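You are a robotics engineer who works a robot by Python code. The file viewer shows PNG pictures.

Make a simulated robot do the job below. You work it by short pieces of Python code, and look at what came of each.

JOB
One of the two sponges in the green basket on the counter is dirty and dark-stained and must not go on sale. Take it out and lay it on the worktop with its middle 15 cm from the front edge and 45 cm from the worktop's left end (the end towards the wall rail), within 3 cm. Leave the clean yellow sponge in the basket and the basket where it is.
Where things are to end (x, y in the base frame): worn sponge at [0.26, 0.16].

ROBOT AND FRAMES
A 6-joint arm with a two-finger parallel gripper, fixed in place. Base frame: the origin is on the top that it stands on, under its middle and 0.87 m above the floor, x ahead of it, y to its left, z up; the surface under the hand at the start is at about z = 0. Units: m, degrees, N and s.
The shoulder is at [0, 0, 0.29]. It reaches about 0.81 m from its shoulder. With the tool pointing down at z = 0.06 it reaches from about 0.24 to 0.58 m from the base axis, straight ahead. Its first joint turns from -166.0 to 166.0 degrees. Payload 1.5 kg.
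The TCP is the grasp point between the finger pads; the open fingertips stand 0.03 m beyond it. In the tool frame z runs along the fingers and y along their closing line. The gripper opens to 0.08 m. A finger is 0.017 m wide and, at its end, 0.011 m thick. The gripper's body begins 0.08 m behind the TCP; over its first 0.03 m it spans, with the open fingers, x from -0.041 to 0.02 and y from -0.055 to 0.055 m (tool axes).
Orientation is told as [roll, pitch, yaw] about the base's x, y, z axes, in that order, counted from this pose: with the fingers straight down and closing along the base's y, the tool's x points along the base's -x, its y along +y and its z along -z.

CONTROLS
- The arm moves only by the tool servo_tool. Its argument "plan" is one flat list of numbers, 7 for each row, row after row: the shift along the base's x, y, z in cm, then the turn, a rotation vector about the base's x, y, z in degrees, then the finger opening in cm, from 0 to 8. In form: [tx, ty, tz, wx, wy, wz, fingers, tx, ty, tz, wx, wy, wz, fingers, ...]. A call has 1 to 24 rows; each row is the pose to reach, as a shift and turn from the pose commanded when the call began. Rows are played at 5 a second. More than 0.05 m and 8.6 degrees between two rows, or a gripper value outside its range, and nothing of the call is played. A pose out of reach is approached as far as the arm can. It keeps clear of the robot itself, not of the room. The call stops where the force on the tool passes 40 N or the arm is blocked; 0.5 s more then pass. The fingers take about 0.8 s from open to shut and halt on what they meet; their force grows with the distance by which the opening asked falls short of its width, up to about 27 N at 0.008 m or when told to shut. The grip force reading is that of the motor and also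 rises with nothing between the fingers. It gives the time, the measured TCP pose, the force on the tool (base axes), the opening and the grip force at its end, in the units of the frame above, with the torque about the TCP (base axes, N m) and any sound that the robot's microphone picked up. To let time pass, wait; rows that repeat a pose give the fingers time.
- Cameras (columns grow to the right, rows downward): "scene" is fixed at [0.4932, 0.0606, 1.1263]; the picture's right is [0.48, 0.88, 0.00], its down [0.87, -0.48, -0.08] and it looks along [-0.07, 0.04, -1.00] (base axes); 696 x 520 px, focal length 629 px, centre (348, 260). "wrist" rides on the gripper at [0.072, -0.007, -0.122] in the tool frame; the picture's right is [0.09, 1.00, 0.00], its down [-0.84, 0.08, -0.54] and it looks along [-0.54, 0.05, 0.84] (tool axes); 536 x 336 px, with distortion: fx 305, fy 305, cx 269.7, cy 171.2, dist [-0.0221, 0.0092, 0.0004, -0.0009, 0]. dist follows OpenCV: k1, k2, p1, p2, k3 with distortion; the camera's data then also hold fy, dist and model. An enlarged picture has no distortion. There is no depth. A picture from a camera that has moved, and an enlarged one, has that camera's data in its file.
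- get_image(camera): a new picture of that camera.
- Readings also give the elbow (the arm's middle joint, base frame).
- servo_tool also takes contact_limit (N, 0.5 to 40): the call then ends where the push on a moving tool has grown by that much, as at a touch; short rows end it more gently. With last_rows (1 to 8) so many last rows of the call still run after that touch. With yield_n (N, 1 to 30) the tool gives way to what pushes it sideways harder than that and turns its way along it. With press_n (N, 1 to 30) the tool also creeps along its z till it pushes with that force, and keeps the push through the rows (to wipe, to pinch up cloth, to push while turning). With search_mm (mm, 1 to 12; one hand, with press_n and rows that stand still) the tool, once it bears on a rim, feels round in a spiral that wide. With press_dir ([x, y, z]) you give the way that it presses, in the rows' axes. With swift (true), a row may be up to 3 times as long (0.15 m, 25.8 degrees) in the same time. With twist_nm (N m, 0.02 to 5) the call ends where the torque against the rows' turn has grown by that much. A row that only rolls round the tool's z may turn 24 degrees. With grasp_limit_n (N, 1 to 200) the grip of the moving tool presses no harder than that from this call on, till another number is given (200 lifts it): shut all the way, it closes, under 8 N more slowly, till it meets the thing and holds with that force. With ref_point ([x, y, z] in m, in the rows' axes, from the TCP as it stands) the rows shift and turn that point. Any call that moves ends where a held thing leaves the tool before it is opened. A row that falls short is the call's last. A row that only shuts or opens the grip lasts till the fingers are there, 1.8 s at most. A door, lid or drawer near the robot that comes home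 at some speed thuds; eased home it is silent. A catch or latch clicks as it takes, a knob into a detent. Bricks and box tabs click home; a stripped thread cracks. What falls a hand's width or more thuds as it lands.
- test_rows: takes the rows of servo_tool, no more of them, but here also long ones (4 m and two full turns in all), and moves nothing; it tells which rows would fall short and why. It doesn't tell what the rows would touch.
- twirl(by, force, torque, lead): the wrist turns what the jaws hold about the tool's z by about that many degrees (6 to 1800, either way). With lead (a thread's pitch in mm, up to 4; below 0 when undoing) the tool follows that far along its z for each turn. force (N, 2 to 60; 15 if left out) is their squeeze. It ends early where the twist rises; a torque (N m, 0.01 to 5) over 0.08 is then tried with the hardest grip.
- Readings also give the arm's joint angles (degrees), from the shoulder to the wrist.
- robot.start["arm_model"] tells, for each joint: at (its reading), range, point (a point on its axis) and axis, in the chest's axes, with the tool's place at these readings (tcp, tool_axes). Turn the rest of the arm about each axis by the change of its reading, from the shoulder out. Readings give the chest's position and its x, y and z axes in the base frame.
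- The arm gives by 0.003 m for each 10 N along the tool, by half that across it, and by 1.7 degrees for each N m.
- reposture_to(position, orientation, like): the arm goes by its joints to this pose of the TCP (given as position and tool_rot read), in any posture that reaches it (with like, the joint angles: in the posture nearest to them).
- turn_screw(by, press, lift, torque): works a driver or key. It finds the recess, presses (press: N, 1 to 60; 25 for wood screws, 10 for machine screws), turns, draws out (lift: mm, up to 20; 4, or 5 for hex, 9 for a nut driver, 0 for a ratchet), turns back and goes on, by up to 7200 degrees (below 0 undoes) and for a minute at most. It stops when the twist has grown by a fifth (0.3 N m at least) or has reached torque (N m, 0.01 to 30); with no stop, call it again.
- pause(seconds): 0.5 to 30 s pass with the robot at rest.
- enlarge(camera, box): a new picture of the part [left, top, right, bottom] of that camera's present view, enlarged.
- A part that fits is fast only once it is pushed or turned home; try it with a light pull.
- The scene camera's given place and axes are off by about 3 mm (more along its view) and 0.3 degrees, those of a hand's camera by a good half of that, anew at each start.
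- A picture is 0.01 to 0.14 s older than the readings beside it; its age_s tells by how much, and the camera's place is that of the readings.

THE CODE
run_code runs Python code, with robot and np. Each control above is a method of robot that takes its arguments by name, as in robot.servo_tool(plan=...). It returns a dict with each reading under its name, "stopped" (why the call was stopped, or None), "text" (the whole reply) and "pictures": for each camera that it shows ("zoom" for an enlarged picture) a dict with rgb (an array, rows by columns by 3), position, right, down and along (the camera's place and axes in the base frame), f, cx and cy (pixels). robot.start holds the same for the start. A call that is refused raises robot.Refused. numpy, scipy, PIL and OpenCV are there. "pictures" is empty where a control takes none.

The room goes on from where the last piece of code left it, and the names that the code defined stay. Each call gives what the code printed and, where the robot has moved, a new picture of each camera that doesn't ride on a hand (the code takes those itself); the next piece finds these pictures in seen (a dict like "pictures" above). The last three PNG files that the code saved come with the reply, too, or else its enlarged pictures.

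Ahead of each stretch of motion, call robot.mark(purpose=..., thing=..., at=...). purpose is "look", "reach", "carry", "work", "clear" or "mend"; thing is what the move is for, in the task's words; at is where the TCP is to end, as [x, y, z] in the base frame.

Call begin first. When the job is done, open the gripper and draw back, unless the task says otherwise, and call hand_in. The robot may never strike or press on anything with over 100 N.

Request:
begin()

```text
The code runs in /workdir/runs/start0.
time: 0.0
position: [0.3242, 0.2381, 0.3099]
tool_rot: [0.2, -0.1, 0.1]
wrist_force: [0.9, -0.7, -0.1]
wrist_torque: [0.02, -0.02, 0.01]
opening: 0.0798
grasp_force: 0.1
joint angles: [-36.2, 18.1, 0.0, 84.3, -27.6, 92.6, 8.6]
elbow: [0.0964, 0.0707, 0.5668]
chest position: [-0.0007, -0.0003, 0.2898]
chest axes: [[1.0, 0.0, 0.0], [0.0, 1.0, 0.0], [0.0, 0.0, 1.0]]
at 0 s; pictures: scene
```

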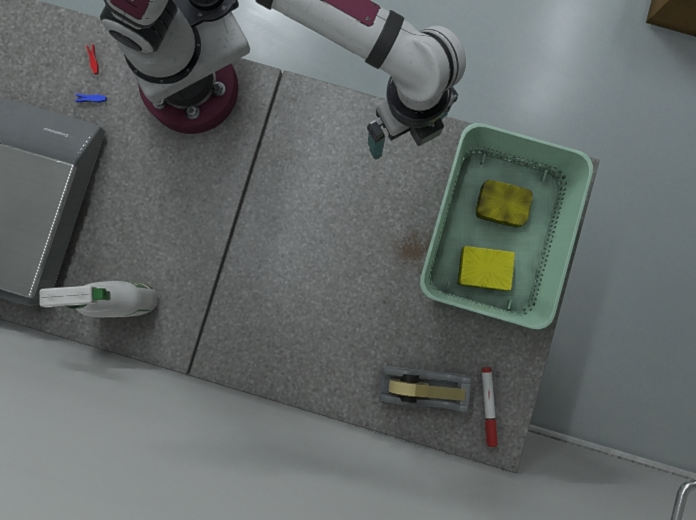

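```python
print(robot.start.keys())
for k,v in robot.start.items():
    if k!='pictures': print(k, v)
from PIL import Image
s=robot.get_image(camera='scene')
P=s['pictures']['scene']
print({k:v for k,v in P.items() if k!='rgb'})
z=robot.enlarge(camera='scene',box=[400,110,620,340])
Z=z['pictures']['zoom']; print({k:v for k,v in Z.items() if k!='rgb'}, Z['rgb'].shape)
Image.fromarray(Z['rgb']).save('z1.png')
w=robot.get_image(camera='wrist')
W=w['pictures']['wrist']; print({k:v for k,v in W.items() if k!='rgb'})
Image.fromarray(W['rgb']).resize((1072,672)).save('w0.png')
Image.fromarray(P['rgb']).resize((1392,1040),Image.LANCZOS).save('s0.png')
```

```text
dict_keys(['stopped', 'text', 'time', 'position', 'tool_rot', 'wrist_force', 'wrist_torque', 'opening', 'grasp_force', 'joint angles', 'elbow', 'chest position', 'chest axes', 'pictures', 'arm_model'])
stopped None
text time: 0.0
position: [0.3242, 0.2381, 0.3099]
tool_rot: [0.2, -0.1, 0.1]
wrist_force: [0.9, -0.7, -0.1]
wrist_torque: [0.02, -0.02, 0.01]
opening: 0.0798
grasp_force: 0.1
joint angles: [-36.2, 18.1, 0.0, 84.3, -27.6, 92.6, 8.6]
elbow: [0.0964, 0.0707, 0.5668]
chest position: [-0.0007, -0.0003, 0.2898]
chest axes: [[1.0, 0.0, 0.0], [0.0, 1.0, 0.0], [0.0, 0.0, 1.0]]
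time 0.0
position [0.3242, 0.2381, 0.3099]
tool_rot [0.2, -0.1, 0.1]
wrist_force [0.9, -0.7, -0.1]
wrist_torque [0.02, -0.02, 0.01]
opening 0.0798
grasp_force 0.1
joint angles [-36.2, 18.1, 0.0, 84.3, -27.6, 92.6, 8.6]
elbow [0.0964, 0.0707, 0.5668]
chest position [-0.0007, -0.0003, 0.2898]
chest axes [[1.0, 0.0, 0.0], [0.0, 1.0, 0.0], [0.0, 0.0, 1.0]]
arm_model {'at': [-36.2, 18.12, 0.0, 84.27, -27.59, 92.65, 8.55], 'range': [[-164.0, 164.0], [-84.0, 118.0], [0.0, 0.0], [2.0, 147.0], [-164.0, 164.0], [-164.0, 164.0], [-172.0, 172.0]], 'point': [[0.0, 0.0, -0.1], [0.0, 0.0, 0.0], [0.0226, 0.0165, 0.0856], [0.0983, 0.0719, 0.2758], [0.1741, 0.1274, 0.2859], [0.3242, 0.2373, 0.245], [0.3242, 0.2374, 0.175]], 'axis': [[0.0, 0.0, -1.0], [-0.5906, 0.807, 0.0], [0.0, 0.0, 0.0], [-0.5906, 0.807, 0.0], [0.7882, 0.5768, -0.2146], [-0.1284, 0.857, -0.499], [0.0003, 0.0014, -1.0]], 'slides': [False, False, False, False, False, False, False], 'tcp': [0.3243, 0.2376, 0.02], 'tool_axes': [[-1.0, 0.0003, -0.0002], [0.0003, 1.0, 0.0014], [0.0003, 0.0014, -1.0]]}
{'position': array([0.4932, 0.0606, 1.1263]), 'right': array([0.4793, 0.8776, 0.    ]), 'down': array([ 0.8749, -0.4778, -0.0791]), 'along': array([-0.0694,  0.0379, -0.9969]), 'f': 628.8, 'cx': 348.0, 'cy': 260.0, 'age_s': 0.028}
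{'position': array([0.4932, 0.0606, 1.1263]), 'right': array([0.4793, 0.8776, 0.    ]), 'down': array([ 0.8749, -0.4778, -0.0791]), 'along': array([-0.0694,  0.0379, -0.9969]), 'f': 1421.6, 'cx': -18.3, 'cy': 339.1, 'age_s': 0.028} (520, 696, 3)
{'position': array([0.2535, 0.2311, 0.4312]), 'right': array([-9.150e-02,  9.958e-01,  6.000e-04]), 'down': array([0.8357, 0.0765, 0.5438]), 'along': array([ 0.5415,  0.0502, -0.8392]), 'f': 305.0, 'cx': 269.7, 'cy': 171.2, 'fy': 305.0, 'dist': array([-0.0221,  0.0092,  0.0004, -0.0009,  0.    ]), 'model': 'radial', 'age_s': 0.026}
at 0 s; pictures: z1.png, w0.png, s0.png
```

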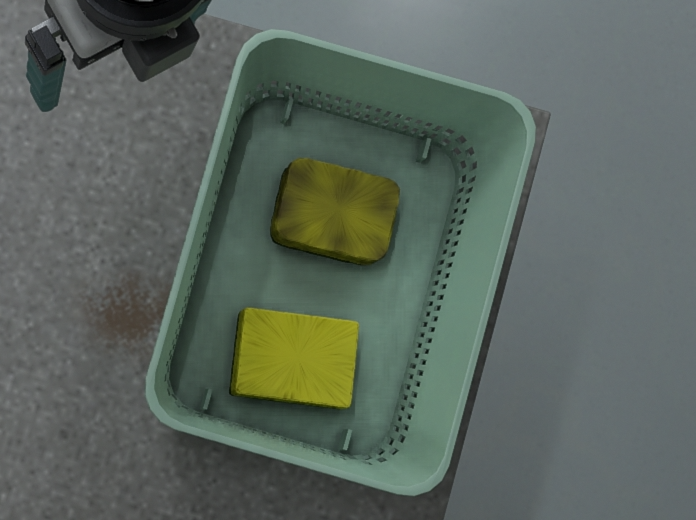

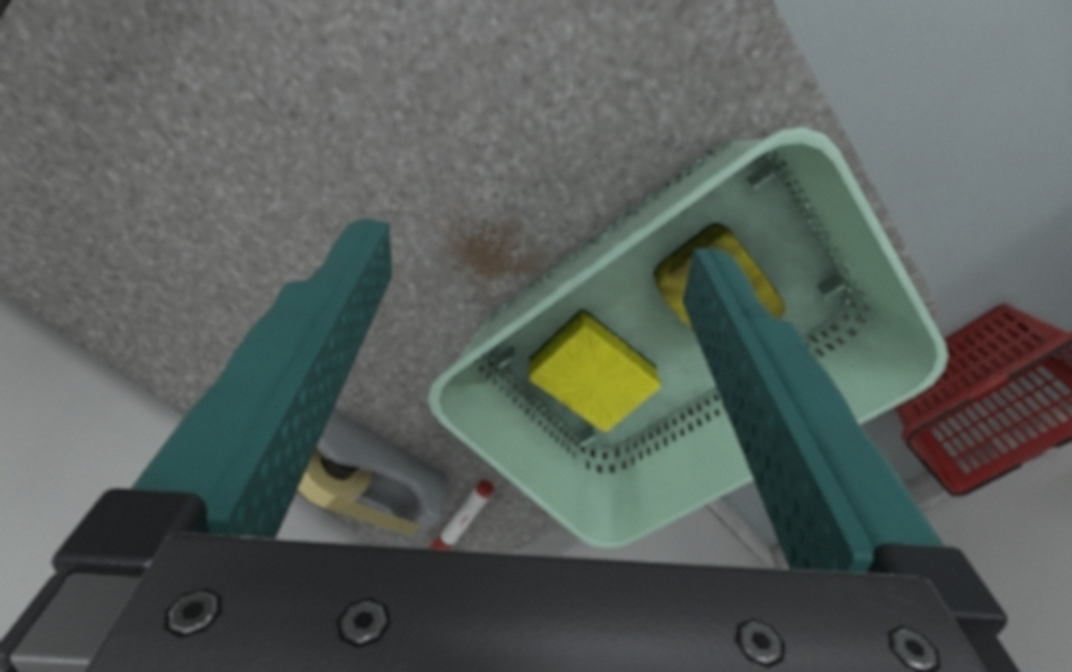

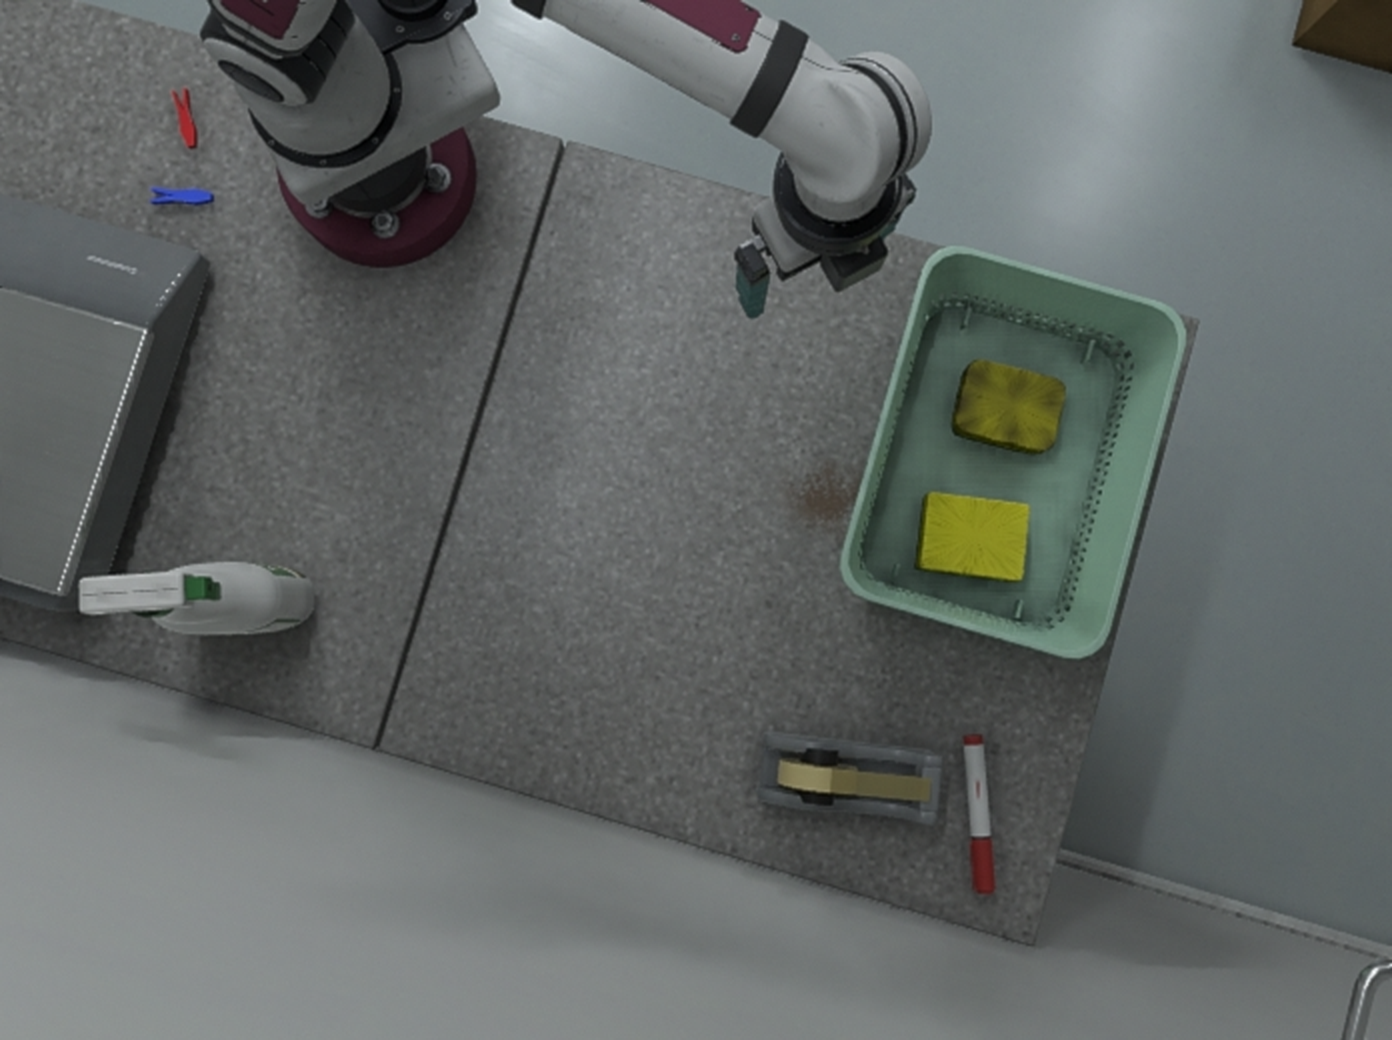

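```python
import cv2
def ray(C,u,v):
    if 'dist' in C and C.get('dist') is not None:
        K=np.array([[C['f'],0,C['cx']],[0,C.get('fy',C['f']),C['cy']],[0,0,1]])
        x,y=cv2.undistortPoints(np.array([[[u,v]]],float),K,np.array(C['dist']))[0,0]
    else: x,y=(u-C['cx'])/C['f'],(v-C['cy'])/C['f']
    d=np.array(C['along'])+x*np.array(C['right'])+y*np.array(C['down'])
    return np.array(C['position']),d/np.linalg.norm(d)
def onz(C,u,v,z):
    o,d=ray(C,u,v); return o+d*(z-o[2])/d[2]
def tri(*obs):
    A=np.zeros((3,3));b=np.zeros(3);R=[ray(*o) for o in obs]
    for o,d in R:
        M=np.eye(3)-np.outer(d,d);A+=M;b+=M@o
    p=np.linalg.solve(A,b)
    return p.round(4),[round(float(np.linalg.norm(np.cross(p-o,d))),4) for o,d in R]
def proj(C,p):
    q=np.array(p)-C['position']; z=q@C['along']
    return np.array([C['cx']+C['f']*(q@C['right'])/z,C['cy']+C['f']*(q@C['down'])/z])
np.set_printoptions(precision=4,suppress=True)
c1=onz(P,1198/2,320/2,0);c2=onz(P,1034/2,944/2,0);e=onz(P,565/2,142/2,0)
print(c1,c2,e)
u=(e-c1)/np.linalg.norm(e-c1); v=(c2-c1)/np.linalg.norm(c2-c1)
print(u,v,u@v, c1+.45*u+.15*v, proj(P,[.26,.16,0]))
z=robot.enlarge(camera='scene',box=[440,170,560,300]); Z2=z['pictures']['zoom']
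Image.fromarray(Z2['rgb']).resize((1392,1040),Image.LANCZOS).save('z2.png')
z=robot.enlarge(camera='wrist',box=[250,95,410,230]); ZW=z['pictures']['zoom']; print(ZW['rgb'].shape)
Image.fromarray(ZW['rgb']).resize((ZW['rgb'].shape[1]*2,ZW['rgb'].shape[0]*2),Image.LANCZOS).save('zw.png')
```

```text
[0.4735 0.5918 0.    ] [0.8832 0.1846 0.    ] [0.0507 0.1649 0.    ]
[-0.7037 -0.7105  0.    ] [ 0.7093 -0.7049  0.    ] 0.0017804554165237708 [0.2632 0.1663 0.    ] [334.4973 170.6236]
(332, 536, 3)
at 0 s; pictures: z2.png, zw.png
```

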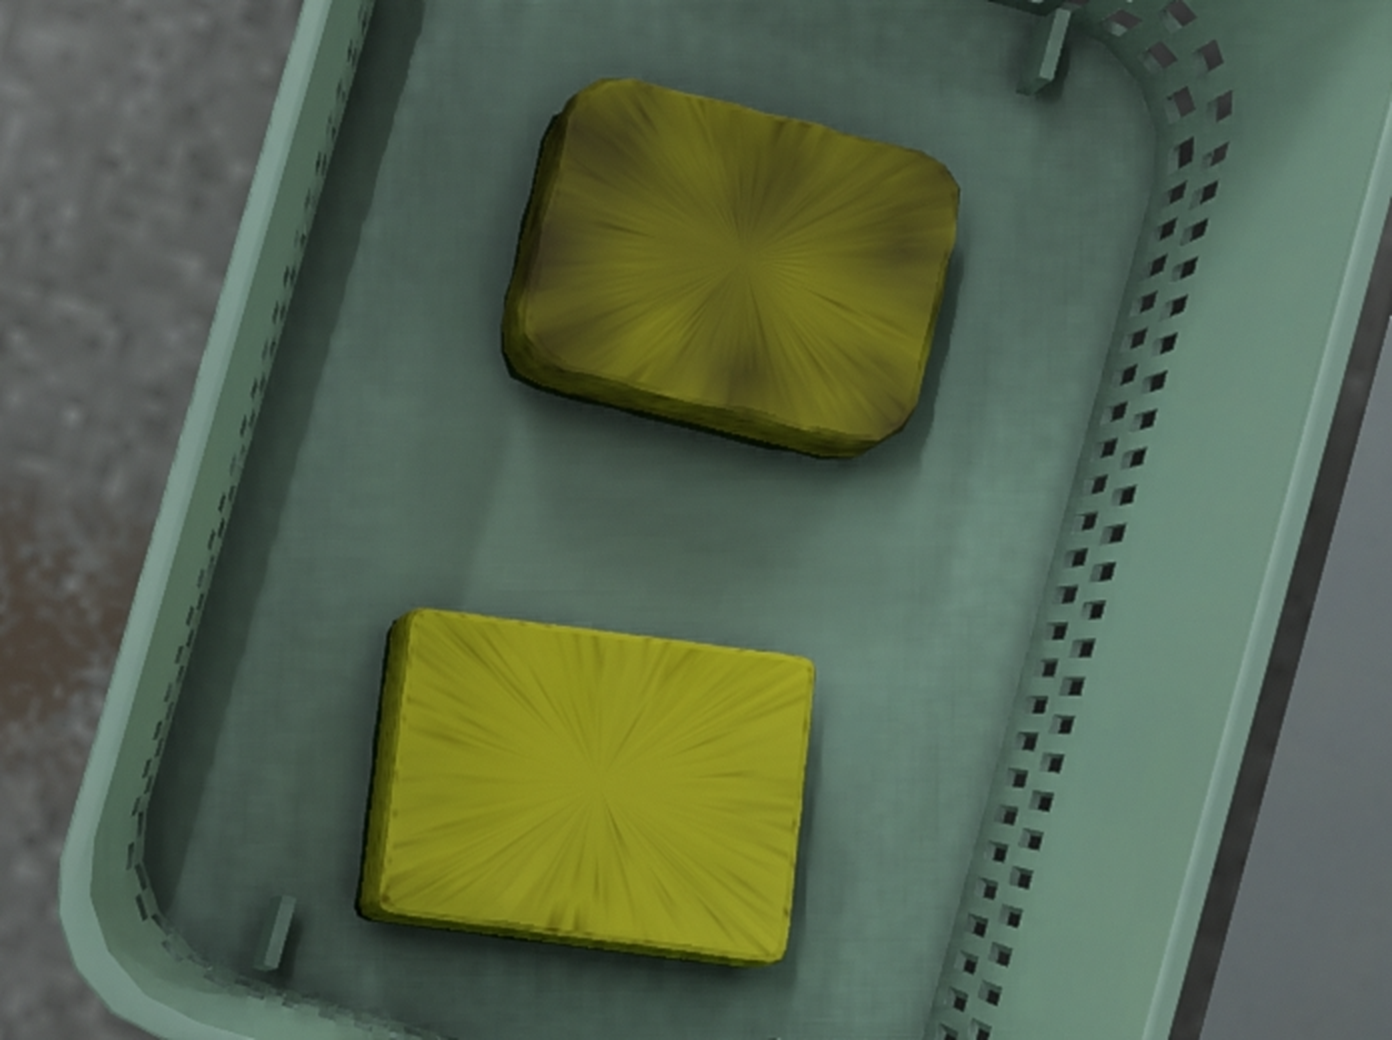

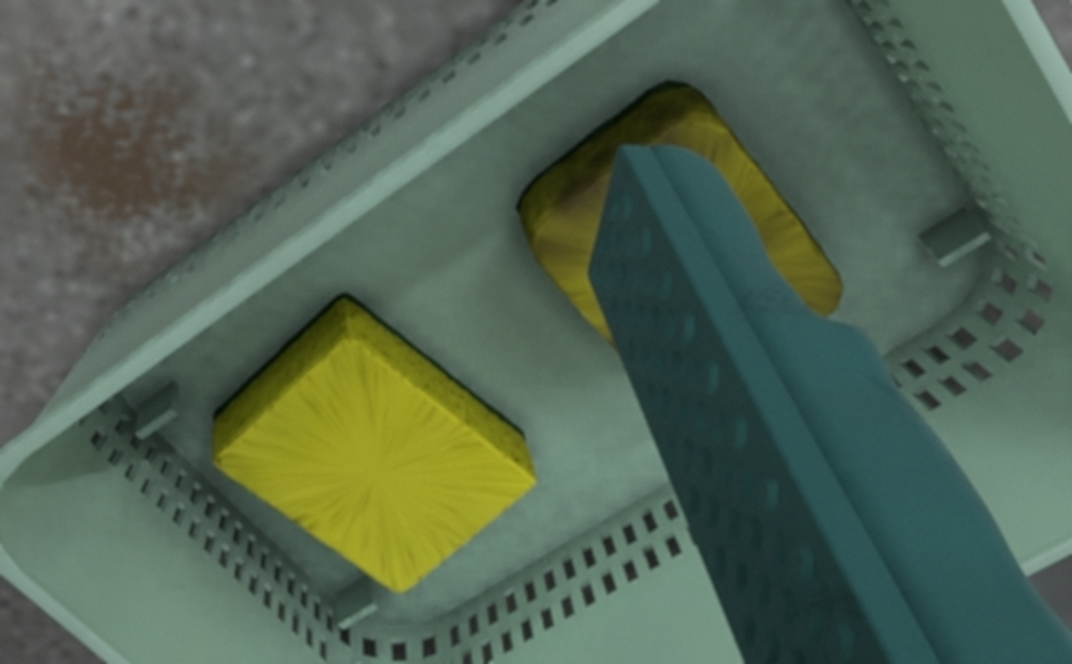

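```python
h=lambda u,v:((u+.5)/2-.5,(v+.5)/2-.5)
print('clean centre',tri((Z2,*h(600,782)),(ZW,*h(372,472))))
print('clean corners',tri((Z2,*h(417,610)),(ZW,*h(352,336))),tri((Z2,*h(814,660)),(ZW,*h(535,480))),tri((Z2,*h(783,961)),(ZW,*h(399,592))),tri((Z2,*h(382,905)),(ZW,*h(216,461))))
print('bottom',tri((Z2,*h(390,626)),(ZW,*h(343,293))),tri((Z2,*h(357,915)),(ZW,*h(214,416))))
print('rib',tri((Z2,*h(1046,80)),(ZW,*h(941,264))))
for zt in (.03,.04):
    pts={k:onz(Z2,*h(*p),zt) for k,p in dict(c=(742,260),t1=(640,83),t2=(915,150),b1=(570,370),b2=(850,441),l1=(565,130),l2=(524,315),r1=(958,205),r2=(915,400)).items()}
    print(zt,pts)
    a=pts['t2']-pts['t1']+pts['b2']-pts['b1'];a/=np.linalg.norm(a);n=np.array([a[1],-a[0],0])
    print('axis',np.degrees(np.arctan2(a[1],a[0])),'w',(pts['b1']+pts['b2']-pts['t1']-pts['t2'])@n/2,'l',(pts['r1']+pts['r2']-pts['l1']-pts['l2'])@a/2)
# rim height
for zr in (.08,.1,.11,.12,.13,.14,.16):
    A=[onz(P,*h(*p),zr) for p in [(921,280),(842,560),(965,248),(1160,298),(1186,340),(1108,630)]]
    B=[onz(W,*h(*p),zr) for p in [(760,140),(450,375),(835,145),(945,345),(925,390),(630,540)]]
    print(zr,[round((p-c1)@u,3) for p in A[:2]+B[:2]],[round((p-c1)@v,3) for p in A[2:4]+B[2:4]],[round((p-c1)@u,3) for p in A[4:]+B[4:]])
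```

```text
clean centre (array([0.5455, 0.306 , 0.0331]), [0.0036, 0.0036])
clean corners (array([0.4936, 0.2911, 0.0324]), [0.0023, 0.0023]) (array([0.5452, 0.3612, 0.0306]), [0.0033, 0.0033]) (array([0.5988, 0.3228, 0.0304]), [0.0031, 0.0031]) (array([0.5459, 0.2526, 0.0326]), [0.0024, 0.0024])
bottom (array([0.4938, 0.2898, 0.0051]), [0.0023, 0.0023]) (array([0.5465, 0.2515, 0.0056]), [0.0023, 0.0023])
rib (array([0.4586, 0.476 , 0.0166]), [0.0027, 0.0027])
0.03 {'c': array([0.4608, 0.3948, 0.03  ]), 't1': array([0.4157, 0.3947, 0.03  ]), 't2': array([0.4578, 0.4405, 0.03  ]), 'b1': array([0.4638, 0.3495, 0.03  ]), 'b2': array([0.507 , 0.3957, 0.03  ]), 'l1': array([0.4169, 0.375 , 0.03  ]), 'l2': array([0.4484, 0.3467, 0.03  ]), 'r1': array([0.4729, 0.4427, 0.03  ]), 'r2': array([0.506 , 0.4128, 0.03  ])}
axis 47.188239154068256 w 0.06630344135581782 l 0.08770916855768128
0.04 {'c': array([0.461 , 0.3918, 0.04  ]), 't1': array([0.4164, 0.3916, 0.04  ]), 't2': array([0.4581, 0.4371, 0.04  ]), 'b1': array([0.4641, 0.3469, 0.04  ]), 'b2': array([0.5069, 0.3927, 0.04  ]), 'l1': array([0.4176, 0.3721, 0.04  ]), 'l2': array([0.4488, 0.3441, 0.04  ]), 'r1': array([0.4731, 0.4392, 0.04  ]), 'r2': array([0.5058, 0.4096, 0.04  ])}
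axis 47.18823915406829 w 0.06569864849477776 l 0.0869091214122131
0.08 [np.float64(0.26), np.float64(0.261), np.float64(0.261), np.float64(0.257)] [np.float64(0.022), np.float64(0.018), np.float64(0.029), np.float64(0.029)] [np.float64(0.032), np.float64(0.034), np.float64(0.025), np.float64(0.03)]
0.1 [np.float64(0.262), np.float64(0.263), np.float64(0.27), np.float64(0.266)] [np.float64(0.029), np.float64(0.025), np.float64(0.033), np.float64(0.033)] [np.float64(0.038), np.float64(0.04), np.float64(0.047), np.float64(0.051)]
0.11 [np.float64(0.263), np.float64(0.264), np.float64(0.274), np.float64(0.27)] [np.float64(0.033), np.float64(0.029), np.float64(0.035), np.float64(0.035)] [np.float64(0.041), np.float64(0.043), np.float64(0.058), np.float64(0.062)]
0.12 [np.float64(0.264), np.float64(0.265), np.float64(0.278), np.float64(0.275)] [np.float64(0.036), np.float64(0.032), np.float64(0.036), np.float64(0.037)] [np.float64(0.045), np.float64(0.046), np.float64(0.069), np.float64(0.073)]
0.13 [np.float64(0.265), np.float64(0.266), np.float64(0.283), np.float64(0.279)] [np.float64(0.04), np.float64(0.036), np.float64(0.038), np.float64(0.039)] [np.float64(0.048), np.float64(0.049), np.float64(0.08), np.float64(0.084)]
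0.14 [np.float64(0.266), np.float64(0.267), np.float64(0.287), np.float64(0.283)] [np.float64(0.043), np.float64(0.039), np.float64(0.04), np.float64(0.041)] [np.float64(0.051), np.float64(0.053), np.float64(0.091), np.float64(0.095)]
0.16 [np.float64(0.268), np.float64(0.269), np.float64(0.295), np.float64(0.292)] [np.float64(0.05), np.float64(0.046), np.float64(0.044), np.float64(0.045)] [np.float64(0.057), np.float64(0.059), np.float64(0.113), np.float64(0.116)]
at 0 s; pictures: none, as the robot has not moved
```

```python
from scipy.spatial.transform import Rotation as Rot
def Rm(yaw,lean): return Rot.from_euler('z',yaw,degrees=True)*Rot.from_euler('y',-lean,degrees=True)
cmd_p=np.array(robot.start['position']); cmd_R=Rot.from_euler('xyz',[0.08,-0.02,0.0],degrees=True)
def row(p,R,g): return list((np.array(p)-cmd_p)*100)+list((R*cmd_R.inv()).as_rotvec(degrees=True))+[g]
Rg=Rm(47.2,10); tz=Rg.apply([0,0,-1])
sp=np.array([.4608,.394,.021])
grasp=sp-tz*0.02; pre=grasp-tz*0.075
place=np.array([.261,.162,.018])-tz*0.02
print(grasp,pre,place)
plan=row(pre,Rg,8)+row(grasp,Rg,8)+row(grasp+[-.02,-.02,.13],Rg,8)+row(place+[.03,.03,.13],Rg,8)+row(place,Rg,8)+row(place+[0,0,.15],Rg,8)
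print(robot.test_rows(plan=[float(x) for x in plan])['text'])
```

```text
[0.4584 0.3915 0.0407] [0.4496 0.3819 0.1146] [0.2586 0.1595 0.0377]
every row is in reach
at 0 s; pictures: scene
```

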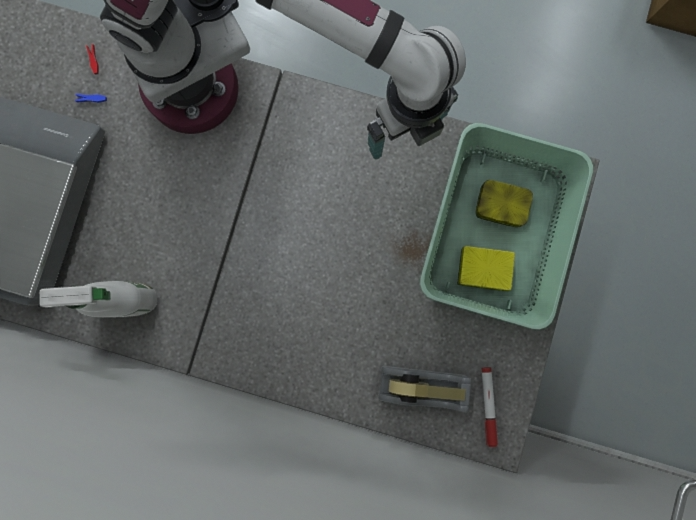

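```python
from math import comb
def bez(pts,s):
    n=len(pts)-1; return sum(comb(n,i)*(1-s)**(n-i)*s**i*np.array(p,float) for i,p in enumerate(pts))
def curve(pts,n):
    S=np.linspace(0,1,400); Q=np.array([bez(pts,s) for s in S]); L=np.r_[0,np.cumsum(np.linalg.norm(np.diff(Q,axis=0),axis=1))]
    t=np.arange(1,n+1)/n; e=3*t**2-2*t**3
    return [bez(pts,np.interp(x*L[-1],L,S)) for x in e],e
def play(poses,**kw):
    global cmd_p,cmd_R
    plan=[float(x) for p,R,g in poses for x in row(p,R,g)]
    r=robot.servo_tool(plan=plan,**kw)
    if r['stopped']:
        cmd_p=np.array(r['position']); cmd_R=Rot.from_euler('xyz',r['tool_rot'],degrees=True)
    else: cmd_p=np.array(poses[-1][0]); cmd_R=poses[-1][1]
    print(r['text']); return r
def slerp(R0,R1,e): return Rot.from_rotvec((R1*R0.inv()).as_rotvec()*e)*R0
pts,e=curve([cmd_p,pre-tz*0.12,pre],12)
robot.mark(purpose='reach',thing='dirty sponge',at=[float(x) for x in grasp])
r=play([(p,slerp(cmd_R,Rg,x),8) for p,x in zip(pts,e)])
W1=robot.get_image(camera='wrist')['pictures']['wrist']
Image.fromarray(W1['rgb']).resize((1072,672),Image.LANCZOS).save('w1.png')
```

```text
time: 2.8
position: [0.4498, 0.3821, 0.1134]
tool_rot: [-0.2, -10.1, 47.2]
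wrist_force: [0.1, -0.7, -0.6]
wrist_torque: [0.0, -0.02, -0.02]
opening: 0.0798
grasp_force: 0.0
joint angles: [-39.9, 61.6, 0.0, 49.0, -18.0, 69.8, -27.1]
elbow: [0.2158, 0.1807, 0.4027]
joints allow a turn about the tool's z of: [200.0, -140.0]
chest position: [-0.0007, -0.0003, 0.2898]
chest axes: [[1.0, 0.0, 0.0], [0.0, 1.0, 0.0], [0.0, 0.0, 1.0]]
at 3 s; pictures: scene, w1.png
```

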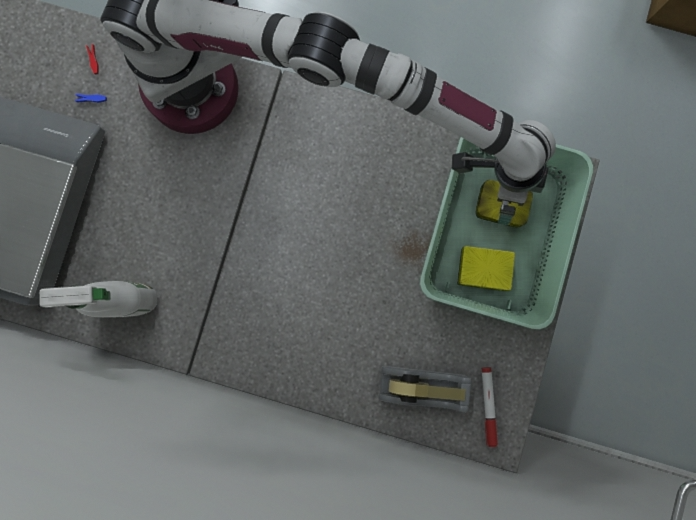

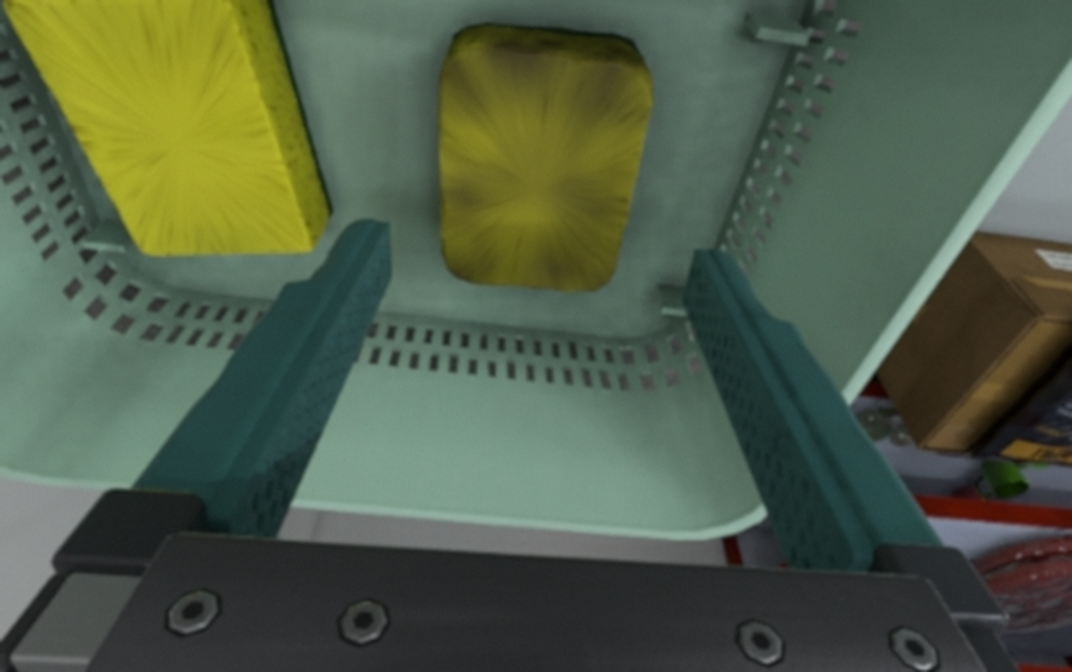

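```python
print('clean c',tri((W1,*h(180,140)),(ZW,*h(372,472))),tri((W1,*h(180,140)),(Z2,*h(600,782))))
print('dirty c',tri((W1,*h(537,188)),(Z2,*h(742,260))))
print('clean corner',tri((W1,*h(309,252)),(ZW,*h(535,480))),tri((W1,*h(331,213)),(ZW,*h(524,436))))
Rn=Rot.from_euler('xyz',r['tool_rot'],degrees=True); a=np.array([np.cos(np.radians(47.2)),np.sin(np.radians(47.2)),0]); n=np.array([-a[1],a[0],0])
for zt in (.028,.033):
  for k,p in dict(c=(537,188),l1=(441,90),l2=(442,250),r1=(652,100),r2=(616,265),near=(545,55),far=(530,289)).items():
    q=onz(W1,*h(*p),zt)-sp; print(zt,k,round(q@a,4),round(q@n,4))
# check the camera against the fingertips
tp=np.array(r['position']); tzz=Rn.apply([0,0,-1])
for p in [(389,224),(391,272),(695,251),(684,297)]:
    o,d=ray(W1,*h(*p)); t=((tp+.03*tzz-o)@tzz)/(d@tzz); print(Rn.inv().apply(o+t*d-tp))
```

```text
clean c (array([0.5526, 0.3042, 0.0204]), [0.0011, 0.0011]) (array([0.5448, 0.3072, 0.0304]), [0.0032, 0.0032])
dirty c (array([0.4612, 0.3941, 0.0252]), [0.0022, 0.0022])
clean corner (array([0.5502, 0.3602, 0.0236]), [0.0004, 0.0004]) (array([ 0.5523,  0.3616, -0.0075]), [0.0008, 0.0008])
0.028 c -0.0026 -0.0021
0.028 l1 -0.0335 -0.035
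0.028 l2 0.0271 -0.0358
0.028 r1 -0.0369 0.0313
0.028 r2 0.0271 0.031
0.028 near -0.047 -0.0035
0.028 far 0.0422 -0.001
0.033 c -0.0053 -0.0022
0.033 l1 -0.0354 -0.0343
0.033 l2 0.0236 -0.035
0.033 r1 -0.0387 0.0303
0.033 r2 0.0236 0.0301
0.033 near -0.0486 -0.0036
0.033 far 0.0383 -0.0012
[-0.0072 -0.0413 -0.03  ]
[ 0.0069 -0.0413 -0.03  ]
[-0.0071  0.0409 -0.03  ]
[ 0.0071  0.041  -0.03  ]
at 3 s; pictures: none, as the robot has not moved
```

```python
grasp=grasp-0.002*n-0.001*a; grasp[2]=0.0405
robot.mark(purpose='reach',thing='dirty sponge',at=[float(x) for x in grasp])
pts,e=curve([cmd_p,grasp],7)
r=play([(p,Rg,8) for p in pts]+[(grasp,Rg,0)],grasp_limit_n=10)
W2=robot.get_image(camera='wrist')['pictures']['wrist']
Image.fromarray(W2['rgb']).resize((1072,672),Image.LANCZOS).save('w2.png')
```

```text
time: 8.5
position: [0.4589, 0.3888, 0.0405]
tool_rot: [0.1, -10.1, 47.0]
wrist_force: [-0.5, 0.0, 0.9]
wrist_torque: [0.02, -0.01, 0.0]
opening: 0.0461
grasp_force: 5.9
joint angles: [-39.7, 72.6, 0.0, 41.8, -16.1, 65.2, -26.0]
elbow: [0.2263, 0.1883, 0.3515]
joints allow a turn about the tool's z of: [190.0, -140.0]
chest position: [-0.0007, -0.0003, 0.2898]
chest axes: [[1.0, 0.0, 0.0], [0.0, 1.0, 0.0], [0.0, 0.0, 1.0]]
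at 8 s; pictures: scene, w2.png
```

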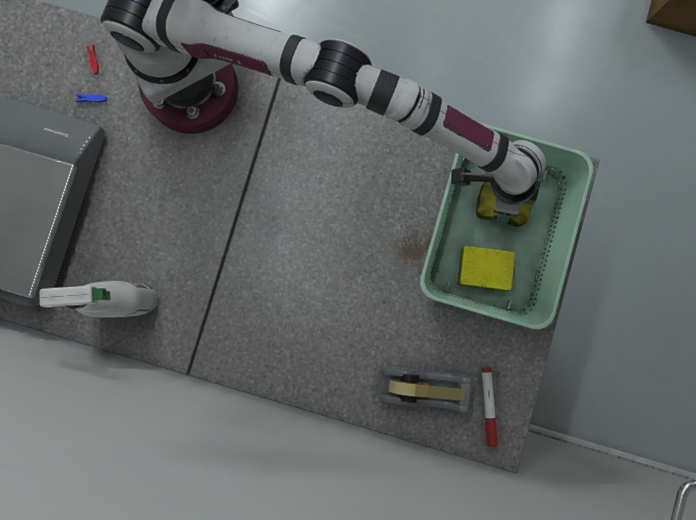

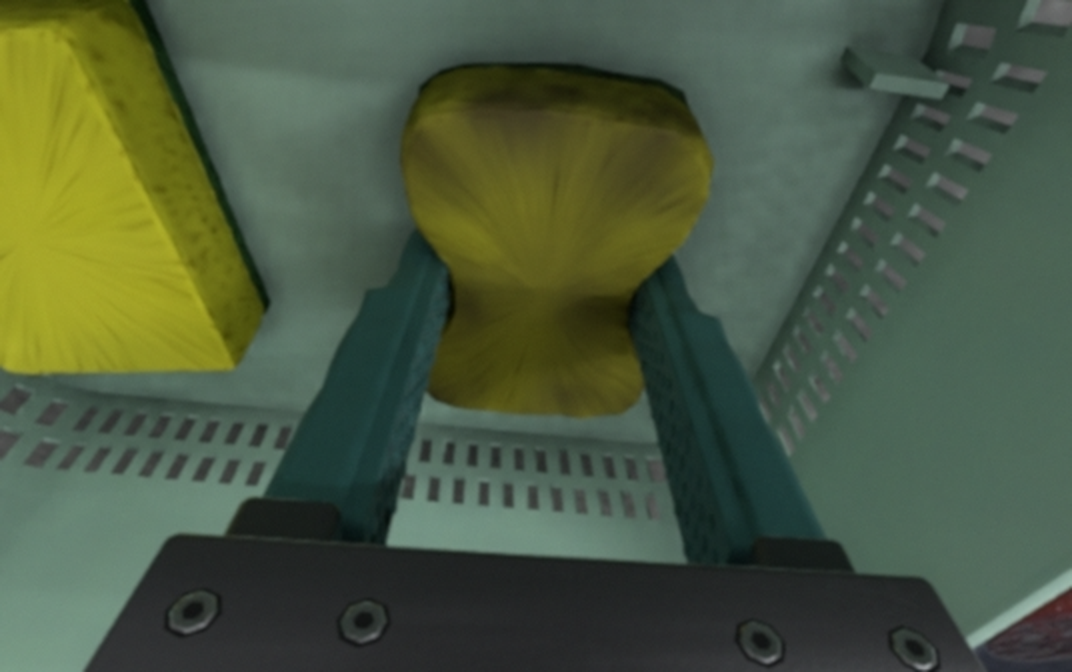

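```python
c=onz(W2,*h(542,290),.030); off=c-np.array(r['position']); print('centre offset',off)
place=np.array([.261-off[0],.162-off[1],0.0372])
pts,e=curve([grasp,grasp+[0,0,.22],place+[0,0,.19],place+[0,0,.004]],21)
pts+= [place+[0,0,.0015],place]
for p in pts: print(round((p-c1)@u,3),round(p[2],3),end=' | ')
print()
robot.mark(purpose='carry',thing='dirty sponge',at=[float(x) for x in place])
r=play([(p,Rg,0) for p in pts],grasp_limit_n=8)
W3=robot.get_image(camera='wrist')['pictures']['wrist']
Image.fromarray(W3['rgb']).resize((1072,672),Image.LANCZOS).save('w3.png')
```

```text
centre offset [-0.     -0.0014 -0.0105]
0.154 0.044 | 0.154 0.053 | 0.155 0.067 | 0.159 0.086 | 0.165 0.108 | 0.177 0.131 | 0.195 0.154 | 0.22 0.174 | 0.25 0.187 | 0.283 0.193 | 0.317 0.192 | 0.35 0.184 | 0.38 0.17 | 0.406 0.152 | 0.425 0.13 | 0.439 0.108 | 0.447 0.086 | 0.452 0.068 | 0.453 0.053 | 0.454 0.044 | 0.454 0.041 | 0.454 0.039 | 0.454 0.037 | 
time: 13.6
position: [0.2612, 0.1631, 0.0373]
tool_rot: [0.1, -9.9, 47.1]
wrist_force: [0.4, -0.5, 2.9]
wrist_torque: [0.0, -0.01, 0.04]
opening: 0.0457
grasp_force: 6.7
joint angles: [-29.8, 32.4, 0.0, 136.3, 57.1, 4.1, -76.2]
elbow: [0.1599, 0.0921, 0.525]
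joints allow a turn about the tool's z of: [260.0, -100.0]
chest position: [-0.0007, -0.0003, 0.2898]
chest axes: [[1.0, 0.0, 0.0], [0.0, 1.0, 0.0], [0.0, 0.0, 1.0]]
at 14 s; pictures: scene, w3.png
```

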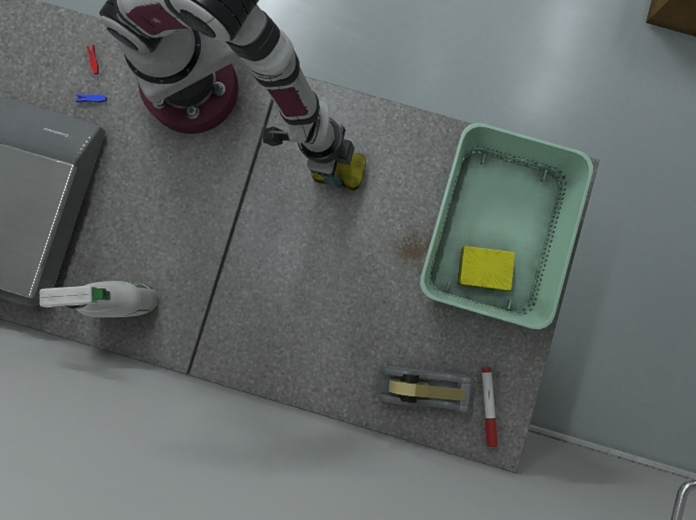

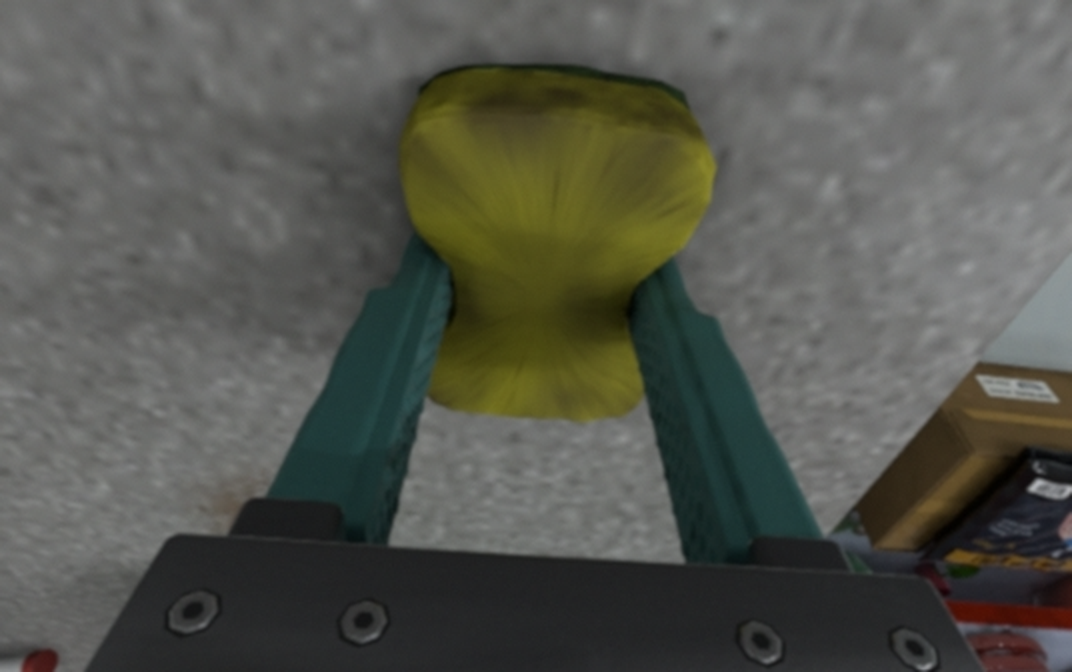

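```python
up=place+[0,0,.17]
robot.mark(purpose='clear',thing='dirty sponge',at=[float(x) for x in up])
pts,e=curve([place,up],8)
r=play([(place,Rg,8)]+[(p,Rg,8) for p in pts])
Z3=robot.enlarge(camera='scene',box=[275,115,395,225])['pictures']['zoom']
Image.fromarray(Z3['rgb']).save('z3.png')
Z4=robot.enlarge(camera='scene',box=[400,110,620,340])['pictures']['zoom']
Image.fromarray(Z4['rgb']).save('z4.png')
def yellow(C,z):
    hsv=cv2.cvtColor(C['rgb'],cv2.COLOR_RGB2HSV); m=((hsv[...,0]>15)&(hsv[...,0]<40)&(hsv[...,1]>90)).astype(np.uint8)
    m=cv2.morphologyEx(m,cv2.MORPH_CLOSE,np.ones((7,7)))
    k,l,st,cen=cv2.connectedComponentsWithStats(m)
    return [onz(C,*cen[i],z) for i in range(1,k) if st[i,4]>2000]
for q in yellow(Z3,.02): print('dirty',q,'from left end',(q-c1)@u,'from front',(q-c1)@v)
print('basket before',yellow(Z,.025),'after',yellow(Z4,.025))
```

```text
time: 16.2
position: [0.2617, 0.1623, 0.208]
tool_rot: [0.0, -10.0, 47.2]
wrist_force: [-0.7, 0.0, 0.5]
wrist_torque: [-0.01, 0.01, -0.01]
opening: 0.0796
grasp_force: 0.1
joint angles: [-29.6, 1.7, 0.0, 129.0, -7.5, 46.4, -33.0]
elbow: [0.0356, 0.0177, 0.5894]
joints allow a turn about the tool's z of: [200.0, -140.0]
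chest position: [-0.0007, -0.0003, 0.2898]
chest axes: [[1.0, 0.0, 0.0], [0.0, 1.0, 0.0], [0.0, 0.0, 1.0]]
dirty [0.2676 0.172  0.02  ] from left end 0.4430997200824302 from front 0.14987058785549714
basket before [array([0.4609, 0.3932, 0.025 ]), array([0.5456, 0.3087, 0.025 ])] after [array([0.5457, 0.3087, 0.025 ])]
at 16 s; pictures: scene, z3.png, z4.png
```

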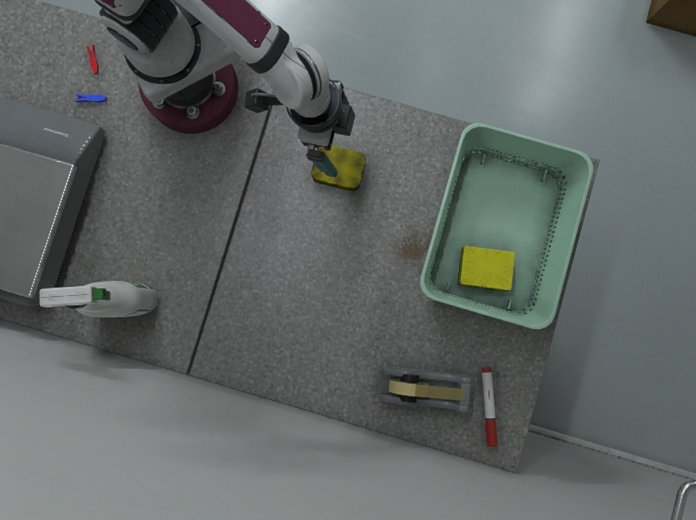

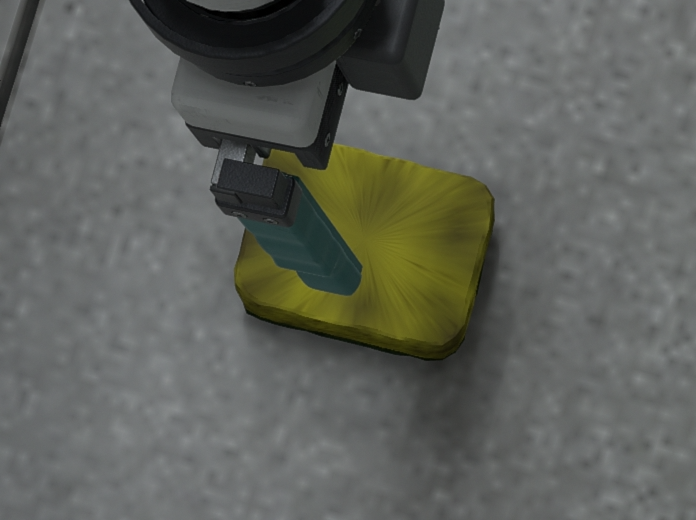

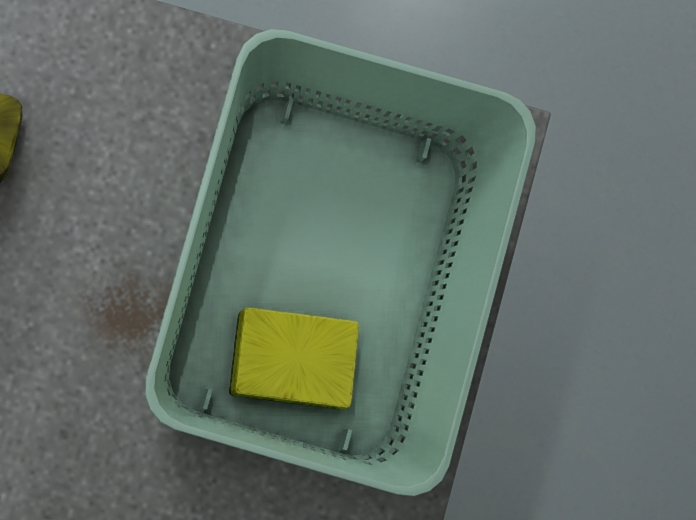

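Request:
hand_in()

```text
Handed in.
```

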